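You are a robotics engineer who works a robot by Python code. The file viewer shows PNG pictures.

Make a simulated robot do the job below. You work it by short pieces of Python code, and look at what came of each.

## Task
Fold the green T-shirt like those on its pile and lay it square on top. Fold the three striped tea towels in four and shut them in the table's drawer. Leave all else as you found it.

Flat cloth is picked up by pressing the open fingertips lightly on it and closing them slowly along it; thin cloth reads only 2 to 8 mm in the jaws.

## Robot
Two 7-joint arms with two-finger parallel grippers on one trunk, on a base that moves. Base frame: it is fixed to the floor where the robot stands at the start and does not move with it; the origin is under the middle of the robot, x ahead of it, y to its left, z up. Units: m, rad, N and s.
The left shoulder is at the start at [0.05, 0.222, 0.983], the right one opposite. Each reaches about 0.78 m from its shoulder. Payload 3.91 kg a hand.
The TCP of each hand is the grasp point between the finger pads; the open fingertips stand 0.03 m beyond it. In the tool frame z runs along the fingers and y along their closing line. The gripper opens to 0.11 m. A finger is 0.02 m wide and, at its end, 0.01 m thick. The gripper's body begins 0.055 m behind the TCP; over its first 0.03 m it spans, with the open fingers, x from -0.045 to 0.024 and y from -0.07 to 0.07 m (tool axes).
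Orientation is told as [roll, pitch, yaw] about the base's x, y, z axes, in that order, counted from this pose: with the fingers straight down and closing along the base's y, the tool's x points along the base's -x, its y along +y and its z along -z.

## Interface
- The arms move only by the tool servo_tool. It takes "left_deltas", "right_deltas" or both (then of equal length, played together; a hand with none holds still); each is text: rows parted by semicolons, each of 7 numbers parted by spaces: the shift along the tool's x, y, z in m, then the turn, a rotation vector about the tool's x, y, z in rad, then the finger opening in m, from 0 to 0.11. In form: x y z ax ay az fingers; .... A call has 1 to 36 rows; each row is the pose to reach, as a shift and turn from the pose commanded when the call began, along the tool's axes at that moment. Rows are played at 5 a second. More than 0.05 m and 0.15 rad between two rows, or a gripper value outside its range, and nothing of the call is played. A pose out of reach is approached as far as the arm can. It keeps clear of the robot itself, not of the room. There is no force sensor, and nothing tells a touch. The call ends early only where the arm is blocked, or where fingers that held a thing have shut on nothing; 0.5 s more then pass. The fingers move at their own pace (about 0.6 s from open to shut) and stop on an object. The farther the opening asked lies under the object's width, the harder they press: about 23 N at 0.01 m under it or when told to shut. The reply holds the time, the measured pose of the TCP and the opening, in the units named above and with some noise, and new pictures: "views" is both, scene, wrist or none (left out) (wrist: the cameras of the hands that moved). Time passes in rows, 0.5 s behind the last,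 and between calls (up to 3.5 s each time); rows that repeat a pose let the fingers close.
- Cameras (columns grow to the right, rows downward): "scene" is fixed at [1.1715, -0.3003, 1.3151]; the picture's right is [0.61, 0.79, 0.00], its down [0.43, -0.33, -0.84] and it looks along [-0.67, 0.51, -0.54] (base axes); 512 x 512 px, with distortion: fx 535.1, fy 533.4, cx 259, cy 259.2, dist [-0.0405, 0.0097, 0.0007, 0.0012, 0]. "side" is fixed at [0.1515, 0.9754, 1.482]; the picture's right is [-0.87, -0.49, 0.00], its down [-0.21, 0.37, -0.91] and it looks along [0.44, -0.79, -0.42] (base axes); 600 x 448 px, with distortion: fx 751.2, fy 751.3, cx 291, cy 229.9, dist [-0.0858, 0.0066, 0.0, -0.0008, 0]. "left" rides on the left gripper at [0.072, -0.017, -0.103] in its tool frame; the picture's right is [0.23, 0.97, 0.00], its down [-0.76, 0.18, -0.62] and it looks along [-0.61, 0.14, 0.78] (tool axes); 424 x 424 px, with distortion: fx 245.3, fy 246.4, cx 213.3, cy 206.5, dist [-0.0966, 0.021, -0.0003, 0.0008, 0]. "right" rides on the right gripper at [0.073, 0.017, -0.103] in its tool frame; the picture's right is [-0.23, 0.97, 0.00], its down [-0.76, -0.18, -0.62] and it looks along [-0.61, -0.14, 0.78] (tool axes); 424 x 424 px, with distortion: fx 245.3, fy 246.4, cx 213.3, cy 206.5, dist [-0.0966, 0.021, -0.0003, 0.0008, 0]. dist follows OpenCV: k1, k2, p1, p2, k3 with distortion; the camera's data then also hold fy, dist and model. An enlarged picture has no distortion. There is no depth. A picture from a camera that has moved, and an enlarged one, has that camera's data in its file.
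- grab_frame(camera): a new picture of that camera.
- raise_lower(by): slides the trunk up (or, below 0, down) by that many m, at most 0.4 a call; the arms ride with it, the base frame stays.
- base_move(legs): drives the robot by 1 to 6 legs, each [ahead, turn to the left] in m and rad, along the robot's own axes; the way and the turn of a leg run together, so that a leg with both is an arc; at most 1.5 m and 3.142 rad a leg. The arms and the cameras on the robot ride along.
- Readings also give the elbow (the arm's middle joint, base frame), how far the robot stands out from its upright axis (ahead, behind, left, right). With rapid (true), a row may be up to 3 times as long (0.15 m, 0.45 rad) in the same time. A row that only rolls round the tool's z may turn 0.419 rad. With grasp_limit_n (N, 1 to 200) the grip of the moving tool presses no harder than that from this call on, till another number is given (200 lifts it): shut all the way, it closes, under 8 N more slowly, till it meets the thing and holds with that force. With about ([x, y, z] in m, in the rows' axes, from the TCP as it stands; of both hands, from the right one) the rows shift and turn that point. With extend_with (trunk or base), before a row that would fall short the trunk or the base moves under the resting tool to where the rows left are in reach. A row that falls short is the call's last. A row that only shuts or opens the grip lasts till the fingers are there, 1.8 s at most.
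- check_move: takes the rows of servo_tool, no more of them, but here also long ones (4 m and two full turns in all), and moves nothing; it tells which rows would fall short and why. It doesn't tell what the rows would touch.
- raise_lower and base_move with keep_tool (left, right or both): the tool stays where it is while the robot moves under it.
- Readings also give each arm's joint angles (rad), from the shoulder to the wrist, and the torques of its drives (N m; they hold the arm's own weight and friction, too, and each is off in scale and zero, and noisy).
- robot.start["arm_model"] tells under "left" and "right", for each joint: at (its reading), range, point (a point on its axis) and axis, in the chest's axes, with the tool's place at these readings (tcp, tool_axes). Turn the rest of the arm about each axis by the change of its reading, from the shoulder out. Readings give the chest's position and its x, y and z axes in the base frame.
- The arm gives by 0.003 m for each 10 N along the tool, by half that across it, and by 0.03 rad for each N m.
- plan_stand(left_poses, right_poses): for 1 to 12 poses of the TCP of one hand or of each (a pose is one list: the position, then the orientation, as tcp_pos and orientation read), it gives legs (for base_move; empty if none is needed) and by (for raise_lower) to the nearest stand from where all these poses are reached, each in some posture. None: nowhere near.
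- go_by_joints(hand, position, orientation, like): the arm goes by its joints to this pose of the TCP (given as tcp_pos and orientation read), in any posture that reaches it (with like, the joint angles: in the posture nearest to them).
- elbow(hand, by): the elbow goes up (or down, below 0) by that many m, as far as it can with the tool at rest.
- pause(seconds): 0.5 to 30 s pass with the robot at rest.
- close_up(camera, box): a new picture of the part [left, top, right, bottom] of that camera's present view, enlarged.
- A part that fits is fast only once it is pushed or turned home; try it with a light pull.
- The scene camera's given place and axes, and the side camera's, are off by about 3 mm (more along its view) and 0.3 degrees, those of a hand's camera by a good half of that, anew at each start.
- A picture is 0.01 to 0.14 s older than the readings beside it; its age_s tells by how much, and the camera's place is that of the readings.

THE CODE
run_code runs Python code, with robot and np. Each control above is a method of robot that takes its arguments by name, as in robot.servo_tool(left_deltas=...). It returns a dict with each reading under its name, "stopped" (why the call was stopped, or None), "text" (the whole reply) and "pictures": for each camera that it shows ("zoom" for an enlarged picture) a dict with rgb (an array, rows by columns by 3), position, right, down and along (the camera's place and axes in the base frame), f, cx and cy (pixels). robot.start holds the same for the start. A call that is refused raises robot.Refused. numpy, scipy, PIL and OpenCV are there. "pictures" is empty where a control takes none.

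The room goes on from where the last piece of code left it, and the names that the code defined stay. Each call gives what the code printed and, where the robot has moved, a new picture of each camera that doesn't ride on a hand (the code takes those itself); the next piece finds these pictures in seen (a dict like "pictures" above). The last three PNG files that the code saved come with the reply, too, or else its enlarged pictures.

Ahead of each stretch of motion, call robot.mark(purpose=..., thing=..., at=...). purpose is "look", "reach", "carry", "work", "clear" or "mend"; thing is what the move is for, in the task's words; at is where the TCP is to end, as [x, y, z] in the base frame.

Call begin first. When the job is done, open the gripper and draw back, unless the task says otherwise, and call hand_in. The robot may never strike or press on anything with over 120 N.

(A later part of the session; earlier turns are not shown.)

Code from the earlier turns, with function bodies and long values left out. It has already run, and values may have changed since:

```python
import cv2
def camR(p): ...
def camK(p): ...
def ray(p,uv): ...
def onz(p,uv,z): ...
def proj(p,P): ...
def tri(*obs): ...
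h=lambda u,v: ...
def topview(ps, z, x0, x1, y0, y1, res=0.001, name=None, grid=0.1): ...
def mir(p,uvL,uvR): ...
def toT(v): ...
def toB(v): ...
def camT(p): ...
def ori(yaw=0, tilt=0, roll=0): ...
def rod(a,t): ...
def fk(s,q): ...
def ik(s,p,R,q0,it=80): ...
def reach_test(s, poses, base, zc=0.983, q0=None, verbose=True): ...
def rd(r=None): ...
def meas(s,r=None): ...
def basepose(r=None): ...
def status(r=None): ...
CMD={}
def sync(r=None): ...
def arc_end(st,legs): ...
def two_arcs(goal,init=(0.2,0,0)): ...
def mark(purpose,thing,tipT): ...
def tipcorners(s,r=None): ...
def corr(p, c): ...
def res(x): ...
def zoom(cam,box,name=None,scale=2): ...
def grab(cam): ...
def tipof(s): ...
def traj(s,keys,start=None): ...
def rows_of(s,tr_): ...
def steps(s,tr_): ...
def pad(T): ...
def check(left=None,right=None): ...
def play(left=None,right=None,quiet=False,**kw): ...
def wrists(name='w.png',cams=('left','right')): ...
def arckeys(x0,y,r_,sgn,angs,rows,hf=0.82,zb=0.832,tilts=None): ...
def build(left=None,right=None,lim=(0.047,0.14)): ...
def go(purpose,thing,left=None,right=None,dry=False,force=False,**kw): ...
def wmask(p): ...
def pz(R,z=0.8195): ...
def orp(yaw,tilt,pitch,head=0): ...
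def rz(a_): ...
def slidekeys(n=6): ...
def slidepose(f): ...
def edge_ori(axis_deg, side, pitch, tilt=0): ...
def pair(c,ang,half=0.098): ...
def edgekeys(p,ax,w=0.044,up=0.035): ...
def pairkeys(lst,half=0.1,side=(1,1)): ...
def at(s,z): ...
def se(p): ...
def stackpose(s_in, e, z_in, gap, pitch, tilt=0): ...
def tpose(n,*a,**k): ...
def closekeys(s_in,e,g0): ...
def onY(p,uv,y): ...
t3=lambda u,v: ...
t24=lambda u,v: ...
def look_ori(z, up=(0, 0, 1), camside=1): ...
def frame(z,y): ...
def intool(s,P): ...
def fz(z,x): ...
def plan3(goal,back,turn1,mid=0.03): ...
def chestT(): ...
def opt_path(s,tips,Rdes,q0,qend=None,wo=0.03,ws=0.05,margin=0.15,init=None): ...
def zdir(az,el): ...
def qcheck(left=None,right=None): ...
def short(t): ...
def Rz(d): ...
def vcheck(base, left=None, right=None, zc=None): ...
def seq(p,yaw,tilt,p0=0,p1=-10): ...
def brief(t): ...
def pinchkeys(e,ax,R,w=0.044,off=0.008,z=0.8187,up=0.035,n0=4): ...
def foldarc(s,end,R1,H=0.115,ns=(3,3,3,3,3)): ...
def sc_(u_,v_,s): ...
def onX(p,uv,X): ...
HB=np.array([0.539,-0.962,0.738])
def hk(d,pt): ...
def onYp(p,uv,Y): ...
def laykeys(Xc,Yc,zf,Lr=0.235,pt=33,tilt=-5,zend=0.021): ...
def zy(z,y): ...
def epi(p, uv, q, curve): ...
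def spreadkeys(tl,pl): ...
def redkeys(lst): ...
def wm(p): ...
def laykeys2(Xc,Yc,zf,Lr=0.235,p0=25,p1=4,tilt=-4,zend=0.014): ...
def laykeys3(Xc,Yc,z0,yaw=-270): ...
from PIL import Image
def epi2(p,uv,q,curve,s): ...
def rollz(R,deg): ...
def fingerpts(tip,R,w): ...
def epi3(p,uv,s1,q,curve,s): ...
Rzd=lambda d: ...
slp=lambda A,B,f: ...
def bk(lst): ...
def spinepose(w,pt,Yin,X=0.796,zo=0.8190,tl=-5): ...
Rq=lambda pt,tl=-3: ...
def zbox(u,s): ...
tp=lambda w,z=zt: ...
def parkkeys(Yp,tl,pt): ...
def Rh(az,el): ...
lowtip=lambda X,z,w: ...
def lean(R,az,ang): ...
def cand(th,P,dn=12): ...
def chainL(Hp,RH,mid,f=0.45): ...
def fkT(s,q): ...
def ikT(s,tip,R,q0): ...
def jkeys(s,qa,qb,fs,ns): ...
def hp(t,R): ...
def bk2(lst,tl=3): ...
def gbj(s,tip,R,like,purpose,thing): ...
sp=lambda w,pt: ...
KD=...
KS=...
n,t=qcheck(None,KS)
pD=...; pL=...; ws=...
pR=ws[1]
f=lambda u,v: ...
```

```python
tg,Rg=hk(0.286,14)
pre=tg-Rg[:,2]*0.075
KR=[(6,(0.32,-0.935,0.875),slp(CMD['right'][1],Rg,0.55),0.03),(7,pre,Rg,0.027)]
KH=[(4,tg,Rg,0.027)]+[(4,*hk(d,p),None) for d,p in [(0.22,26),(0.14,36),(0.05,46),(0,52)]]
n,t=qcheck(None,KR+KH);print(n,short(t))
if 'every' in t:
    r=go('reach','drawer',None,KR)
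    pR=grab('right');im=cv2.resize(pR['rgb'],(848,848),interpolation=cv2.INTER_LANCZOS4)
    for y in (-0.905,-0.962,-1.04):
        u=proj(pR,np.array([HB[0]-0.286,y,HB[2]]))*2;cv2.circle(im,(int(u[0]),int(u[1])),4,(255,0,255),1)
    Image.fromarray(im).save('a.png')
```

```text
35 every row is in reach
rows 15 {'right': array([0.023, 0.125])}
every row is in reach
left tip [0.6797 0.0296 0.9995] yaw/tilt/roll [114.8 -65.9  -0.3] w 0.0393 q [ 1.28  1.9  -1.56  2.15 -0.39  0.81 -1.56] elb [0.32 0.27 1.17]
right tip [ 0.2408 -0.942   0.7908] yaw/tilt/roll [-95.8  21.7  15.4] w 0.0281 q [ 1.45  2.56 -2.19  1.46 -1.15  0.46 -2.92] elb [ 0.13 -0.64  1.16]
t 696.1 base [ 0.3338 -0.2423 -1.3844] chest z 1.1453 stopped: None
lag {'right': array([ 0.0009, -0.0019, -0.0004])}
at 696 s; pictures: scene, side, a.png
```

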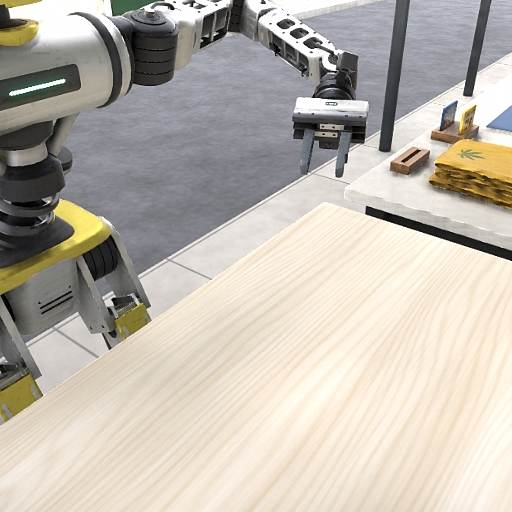

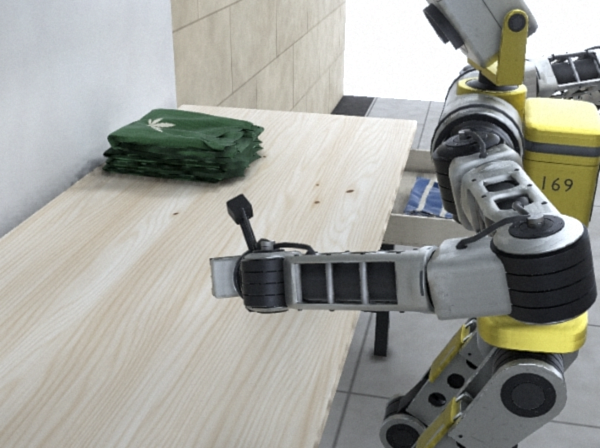

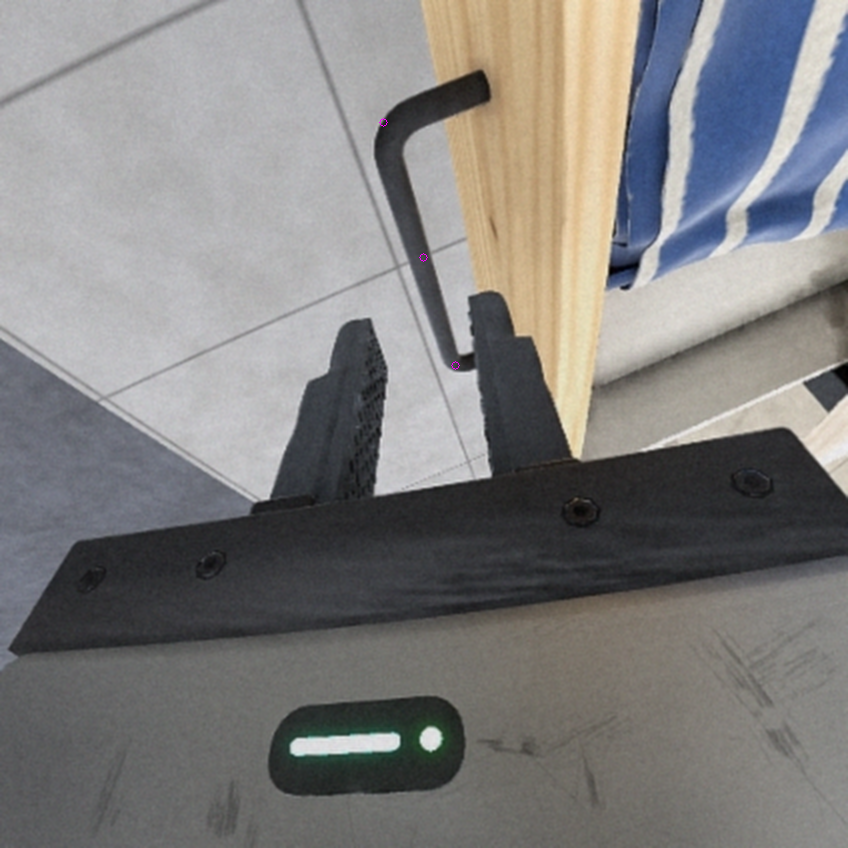

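```python
r=go('reach','drawer',None,[(5,tg,Rg,0.027),(3,None,None,0.0),(2,None,None,None)],grasp_limit_n=15)
w_=rd()['right_width'];print(w_)
if 0.006<w_<0.014 and not r['stopped']:
    KH=[(5,*hk(0.22,26),None),(4,*hk(0.14,36),None),(5,*hk(0.05,46),None),(6,*hk(-0.004,52),None)]
    r=go('work','drawer',None,KH,grasp_limit_n=15)
    print(rd()['right_joint torques'] if 'right_joint torques' in rd() else [k for k in rd().keys()])
pR=grab('right');Image.fromarray(pR['rgb']).resize((848,848),Image.LANCZOS).save('a.png')
pD=zoom('side',[340,100,500,260],'b.png',2)
```

```text
rows 10 {'right': array([0.022, 0.   ])}
every row is in reach
left tip [0.6797 0.0294 0.9996] yaw/tilt/roll [114.8 -65.9  -0.4] w 0.0393 q [ 1.28  1.9  -1.56  2.15 -0.39  0.81 -1.56] elb [0.32 0.27 1.17]
right tip [ 0.2571 -0.9704  0.7238] yaw/tilt/roll [-95.2  21.8  15.1] w 0.0099 q [ 1.72  2.43 -2.36  1.2  -1.16  0.45 -3.  ] elb [ 0.16 -0.66  1.1 ]
t 698.9 base [ 0.3338 -0.2423 -1.3844] chest z 1.1453 stopped: None
lag {'right': array([ 0.0004, -0.0022,  0.0001])}
0.0099
rows 20 {'right': array([0.021, 0.049])}
every row is in reach
left tip [0.6795 0.0294 0.9997] yaw/tilt/roll [114.6 -65.9  -0.5] w 0.0393 q [ 1.28  1.9  -1.56  2.15 -0.39  0.81 -1.56] elb [0.32 0.27 1.17]
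right tip [ 0.5509 -0.9696  0.728 ] yaw/tilt/roll [-107.3   13.6   53.7] w 0.0099 q [ 2.44  2.42 -2.42  1.15 -1.15  0.45 -3.02] elb [ 0.24 -0.67  0.97]
t 703.2 base [ 0.3337 -0.2423 -1.3844] chest z 1.1455 stopped: None
lag {'right': array([-0.0037, -0.0016, -0.0007])}
[2.25, -12.06, 5.31, 5.85, 0.78, -0.11, 0.22]
at 703 s; pictures: scene, side, a.png, b.png
```

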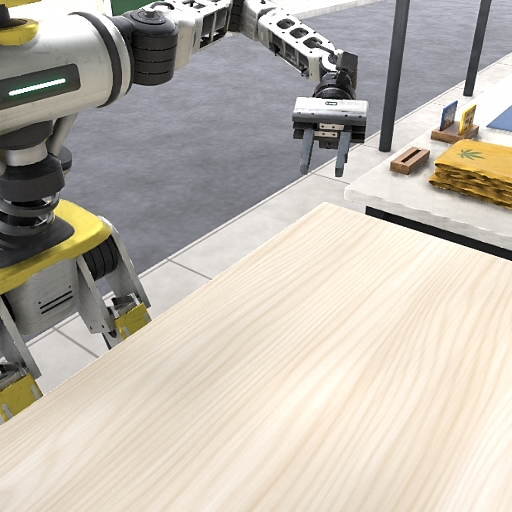

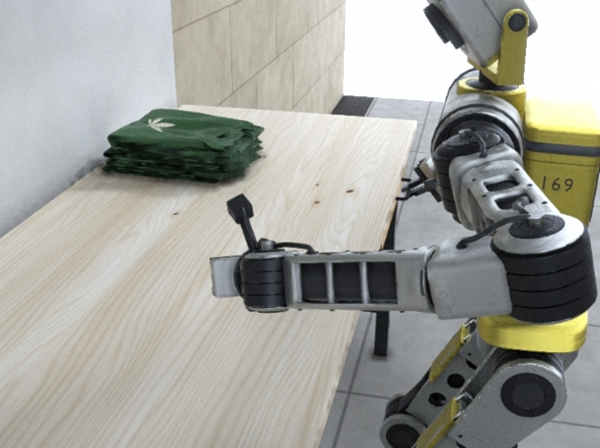

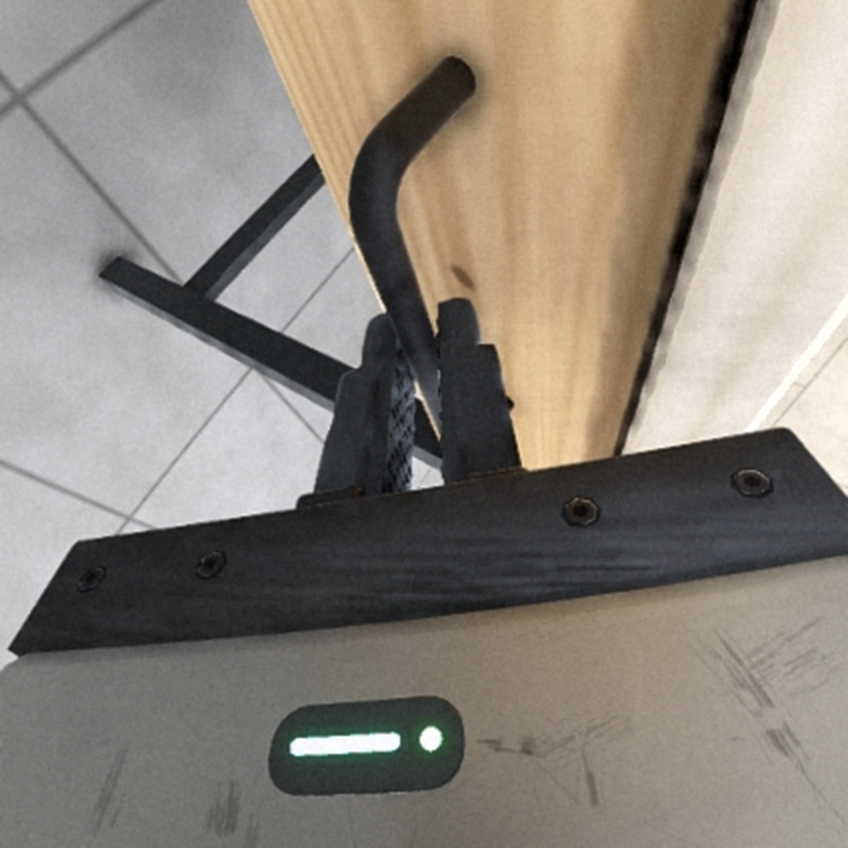

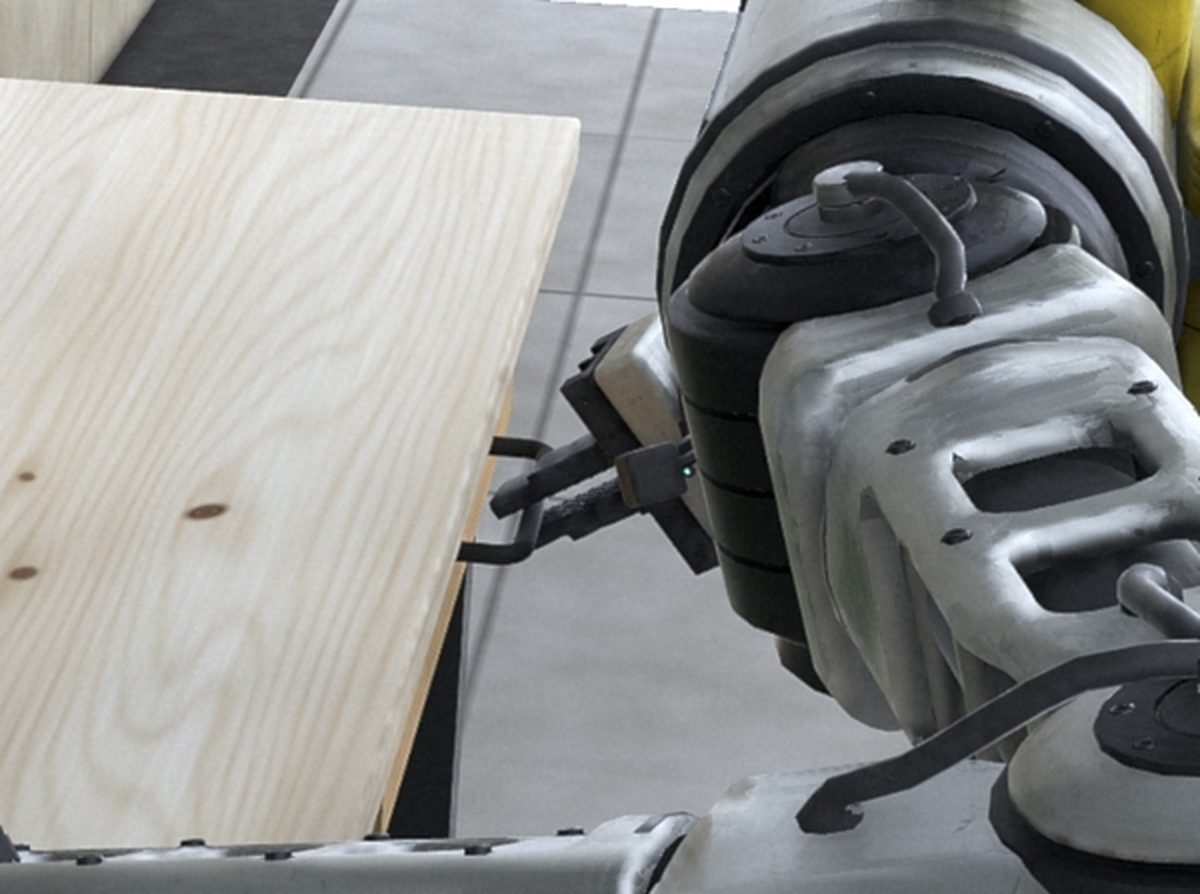

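```python
x0=meas('right')[0][0]
r=go('work','drawer',None,[(2,*hk(-0.007,52),None)],grasp_limit_n=15)
print('advance',meas('right')[0][0]-x0,rd()['right_joint torques'])
p0=robot.start['pictures']['side']['rgb'];p1=robot.grab_frame(camera='side')['pictures']['side']['rgb']
cr=lambda a:cv2.resize(a[150:250,370:440],None,fx=8,fy=8,interpolation=cv2.INTER_CUBIC)
Image.fromarray(np.hstack([cr(p0),cr(p1)])).save('a.png')
```

```text
rows 2 {'right': array([0.002, 0.   ])}
every row is in reach
left tip [0.6792 0.0294 0.9999] yaw/tilt/roll [114.5 -66.   -0.5] w 0.0393 q [ 1.28  1.9  -1.56  2.15 -0.39  0.81 -1.56] elb [0.32 0.27 1.17]
right tip [ 0.5509 -0.9697  0.728 ] yaw/tilt/roll [-107.4   13.7   53.7] w 0.0099 q [ 2.44  2.42 -2.43  1.16 -1.15  0.44 -3.01] elb [ 0.24 -0.67  0.97]
t 703.7 base [ 0.3337 -0.2423 -1.3844] chest z 1.1456 stopped: None
lag {'right': array([-0.0066, -0.0017, -0.0007])}
advance 9.6478732382832e-05 [4.81, -13.81, 4.48, 7.24, 0.83, -0.18, 0.37]
at 704 s; pictures: scene, side, a.png
```

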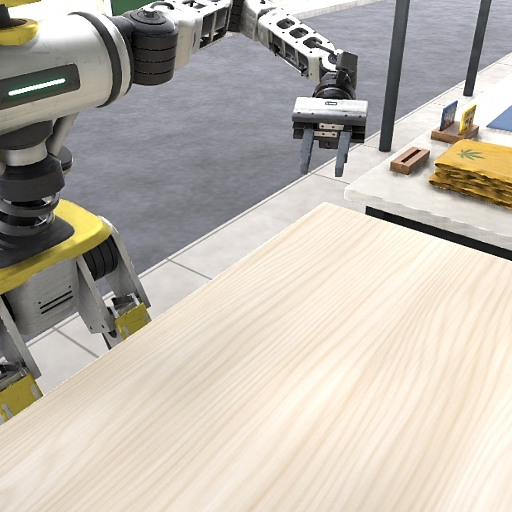

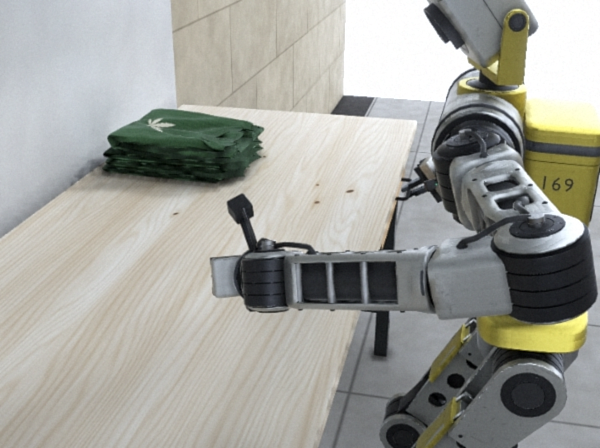

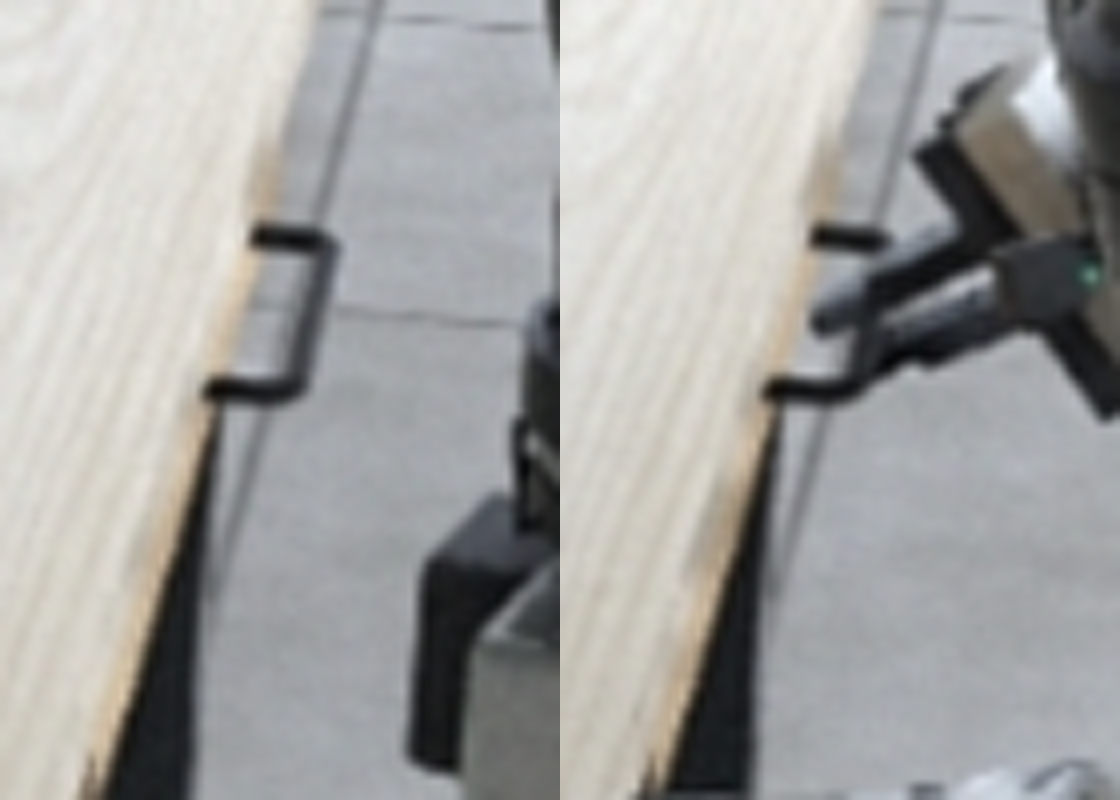

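```python
t1,R1=hk(0,52)
KR=[(3,t1,R1,0.027),(4,t1-R1[:,2]*0.06,None,0.027),(7,(0.45,-0.86,0.90),orp(-100,12,36),0.08)]
KL=[(7,None,None,None),(7,(0.66,0.06,1.02),None,0.08)]
n,t=qcheck(None,KR);print(n,short(t))
if 'every' in t:
    r=go('clear','drawer',[(14,None,None,0.08)],KR,grasp_limit_n=200)
    p1=robot.grab_frame(camera='side')['pictures']['side']['rgb']
    Image.fromarray(np.hstack([cr(p0),cr(p1)])).save('a.png')
    pD=zoom('side',[90,80,290,220],'b.png',2)
    ws=wrists()
```

```text
14 every row is in reach
rows 14 {'left': array([0., 0.]), 'right': array([0.033, 0.064])}
every row is in reach
left tip [0.6804 0.0296 0.9993] yaw/tilt/roll [115.2 -66.1  -0. ] w 0.0801 q [ 1.28  1.9  -1.57  2.14 -0.38  0.81 -1.57] elb [0.32 0.27 1.17]
right tip [ 0.4507 -0.8608  0.9004] yaw/tilt/roll [-105.     4.    35.5] w 0.0803 q [ 1.29  2.56 -1.83  1.96 -1.13  0.53 -2.28] elb [ 0.14 -0.64  1.21]
t 707.0 base [ 0.3338 -0.2423 -1.3844] chest z 1.1475 stopped: None
lag {'left': array([ 0.0003, -0.0004, -0.0008]), 'right': array([ 0.0007, -0.0008,  0.0004])}
at 707 s; pictures: scene, side, a.png, b.png, w.png
```

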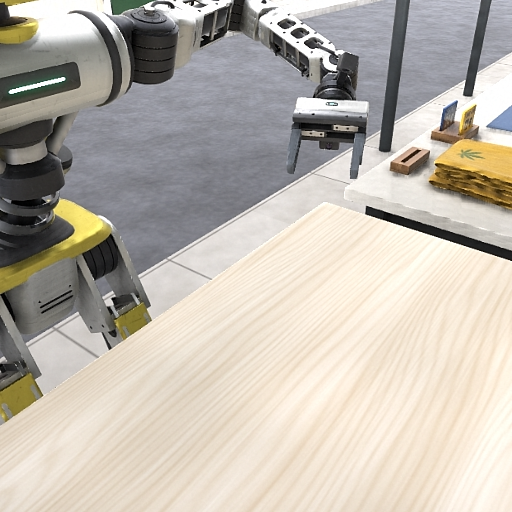

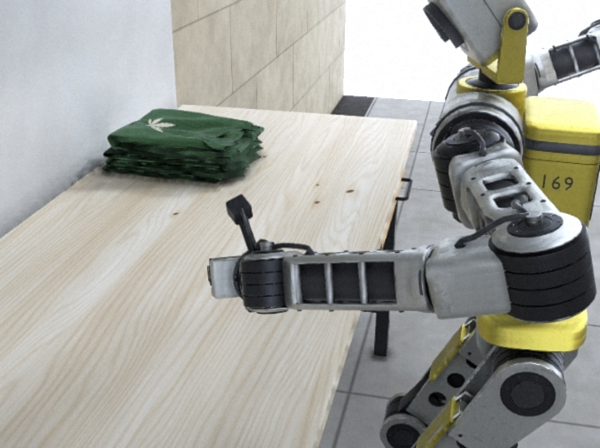

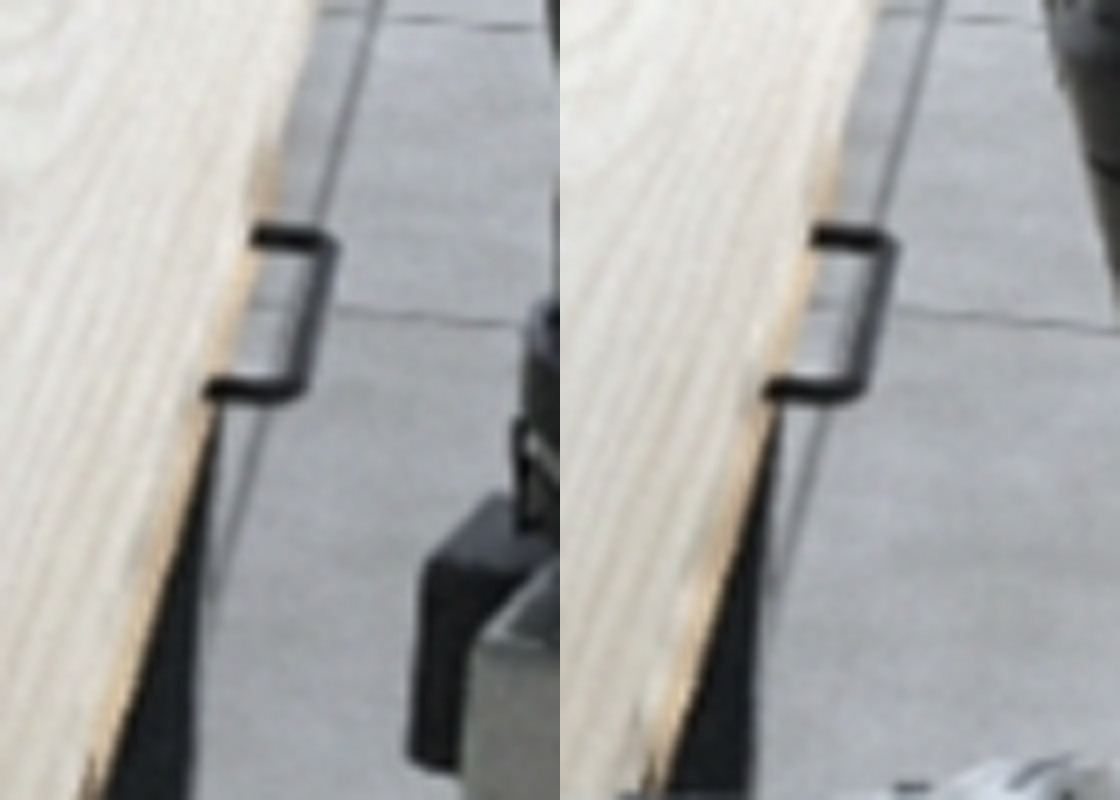

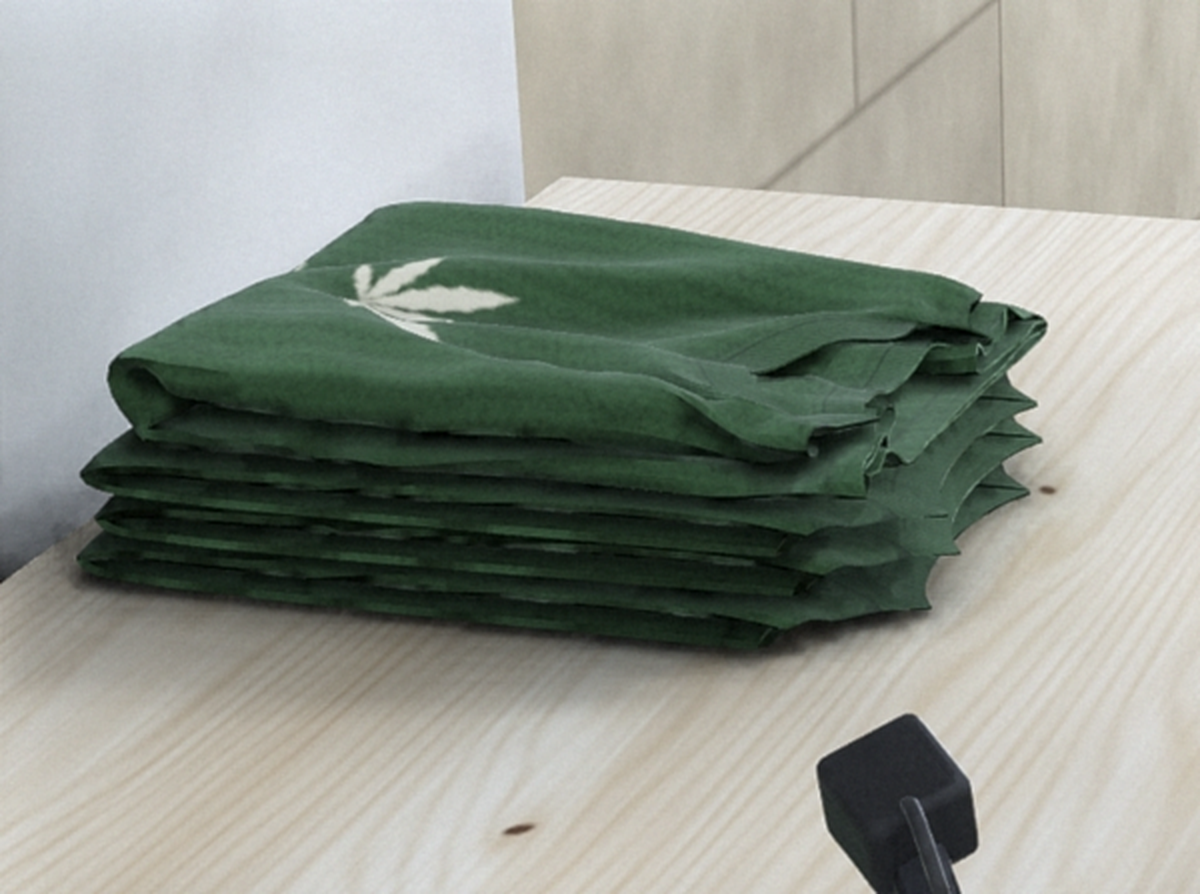

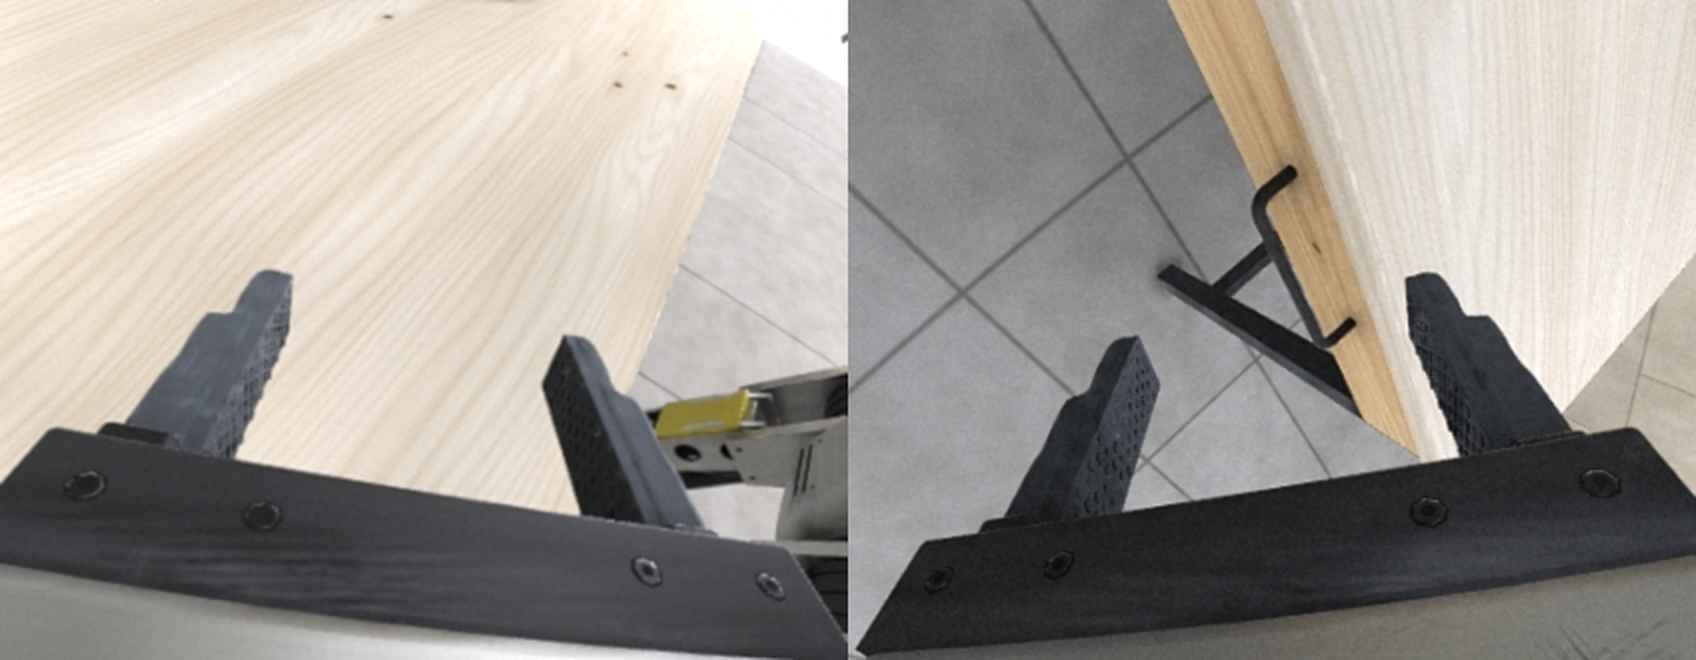

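```python
s0=robot.start['pictures']['scene']['rgb'];s1=robot.grab_frame(camera='scene')['pictures']['scene']['rgb']
Image.fromarray(np.hstack([s0,s1])).resize((1536,768),Image.LANCZOS).save('a.png')
Image.fromarray(np.hstack([p0,robot.grab_frame(camera='side')['pictures']['side']['rgb']])).resize((1800,672),Image.LANCZOS).save('b.png')
```

```text
at 707 s; pictures: a.png, b.png
```

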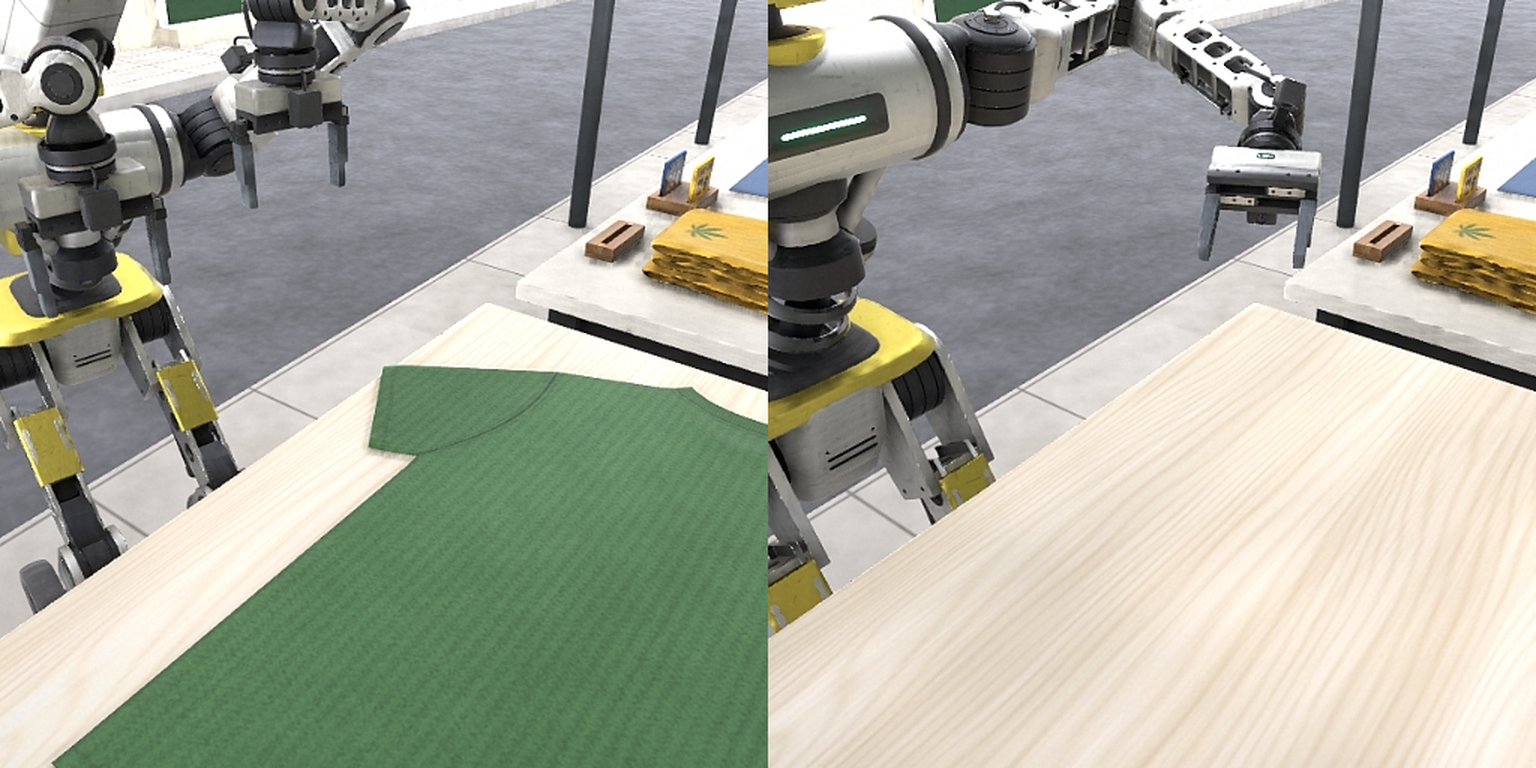

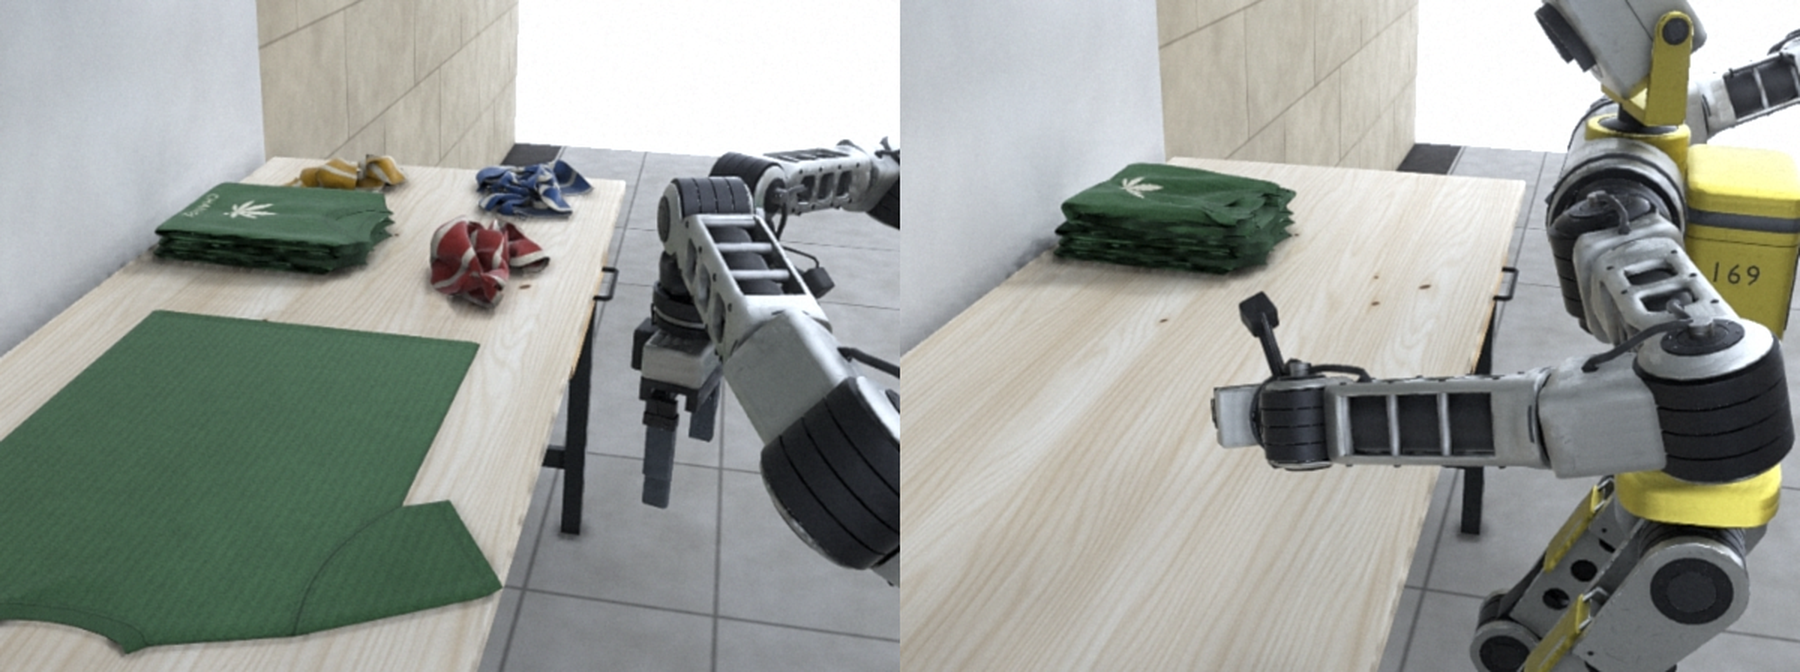

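Request:
hand_in()

```text
Handed in.
```

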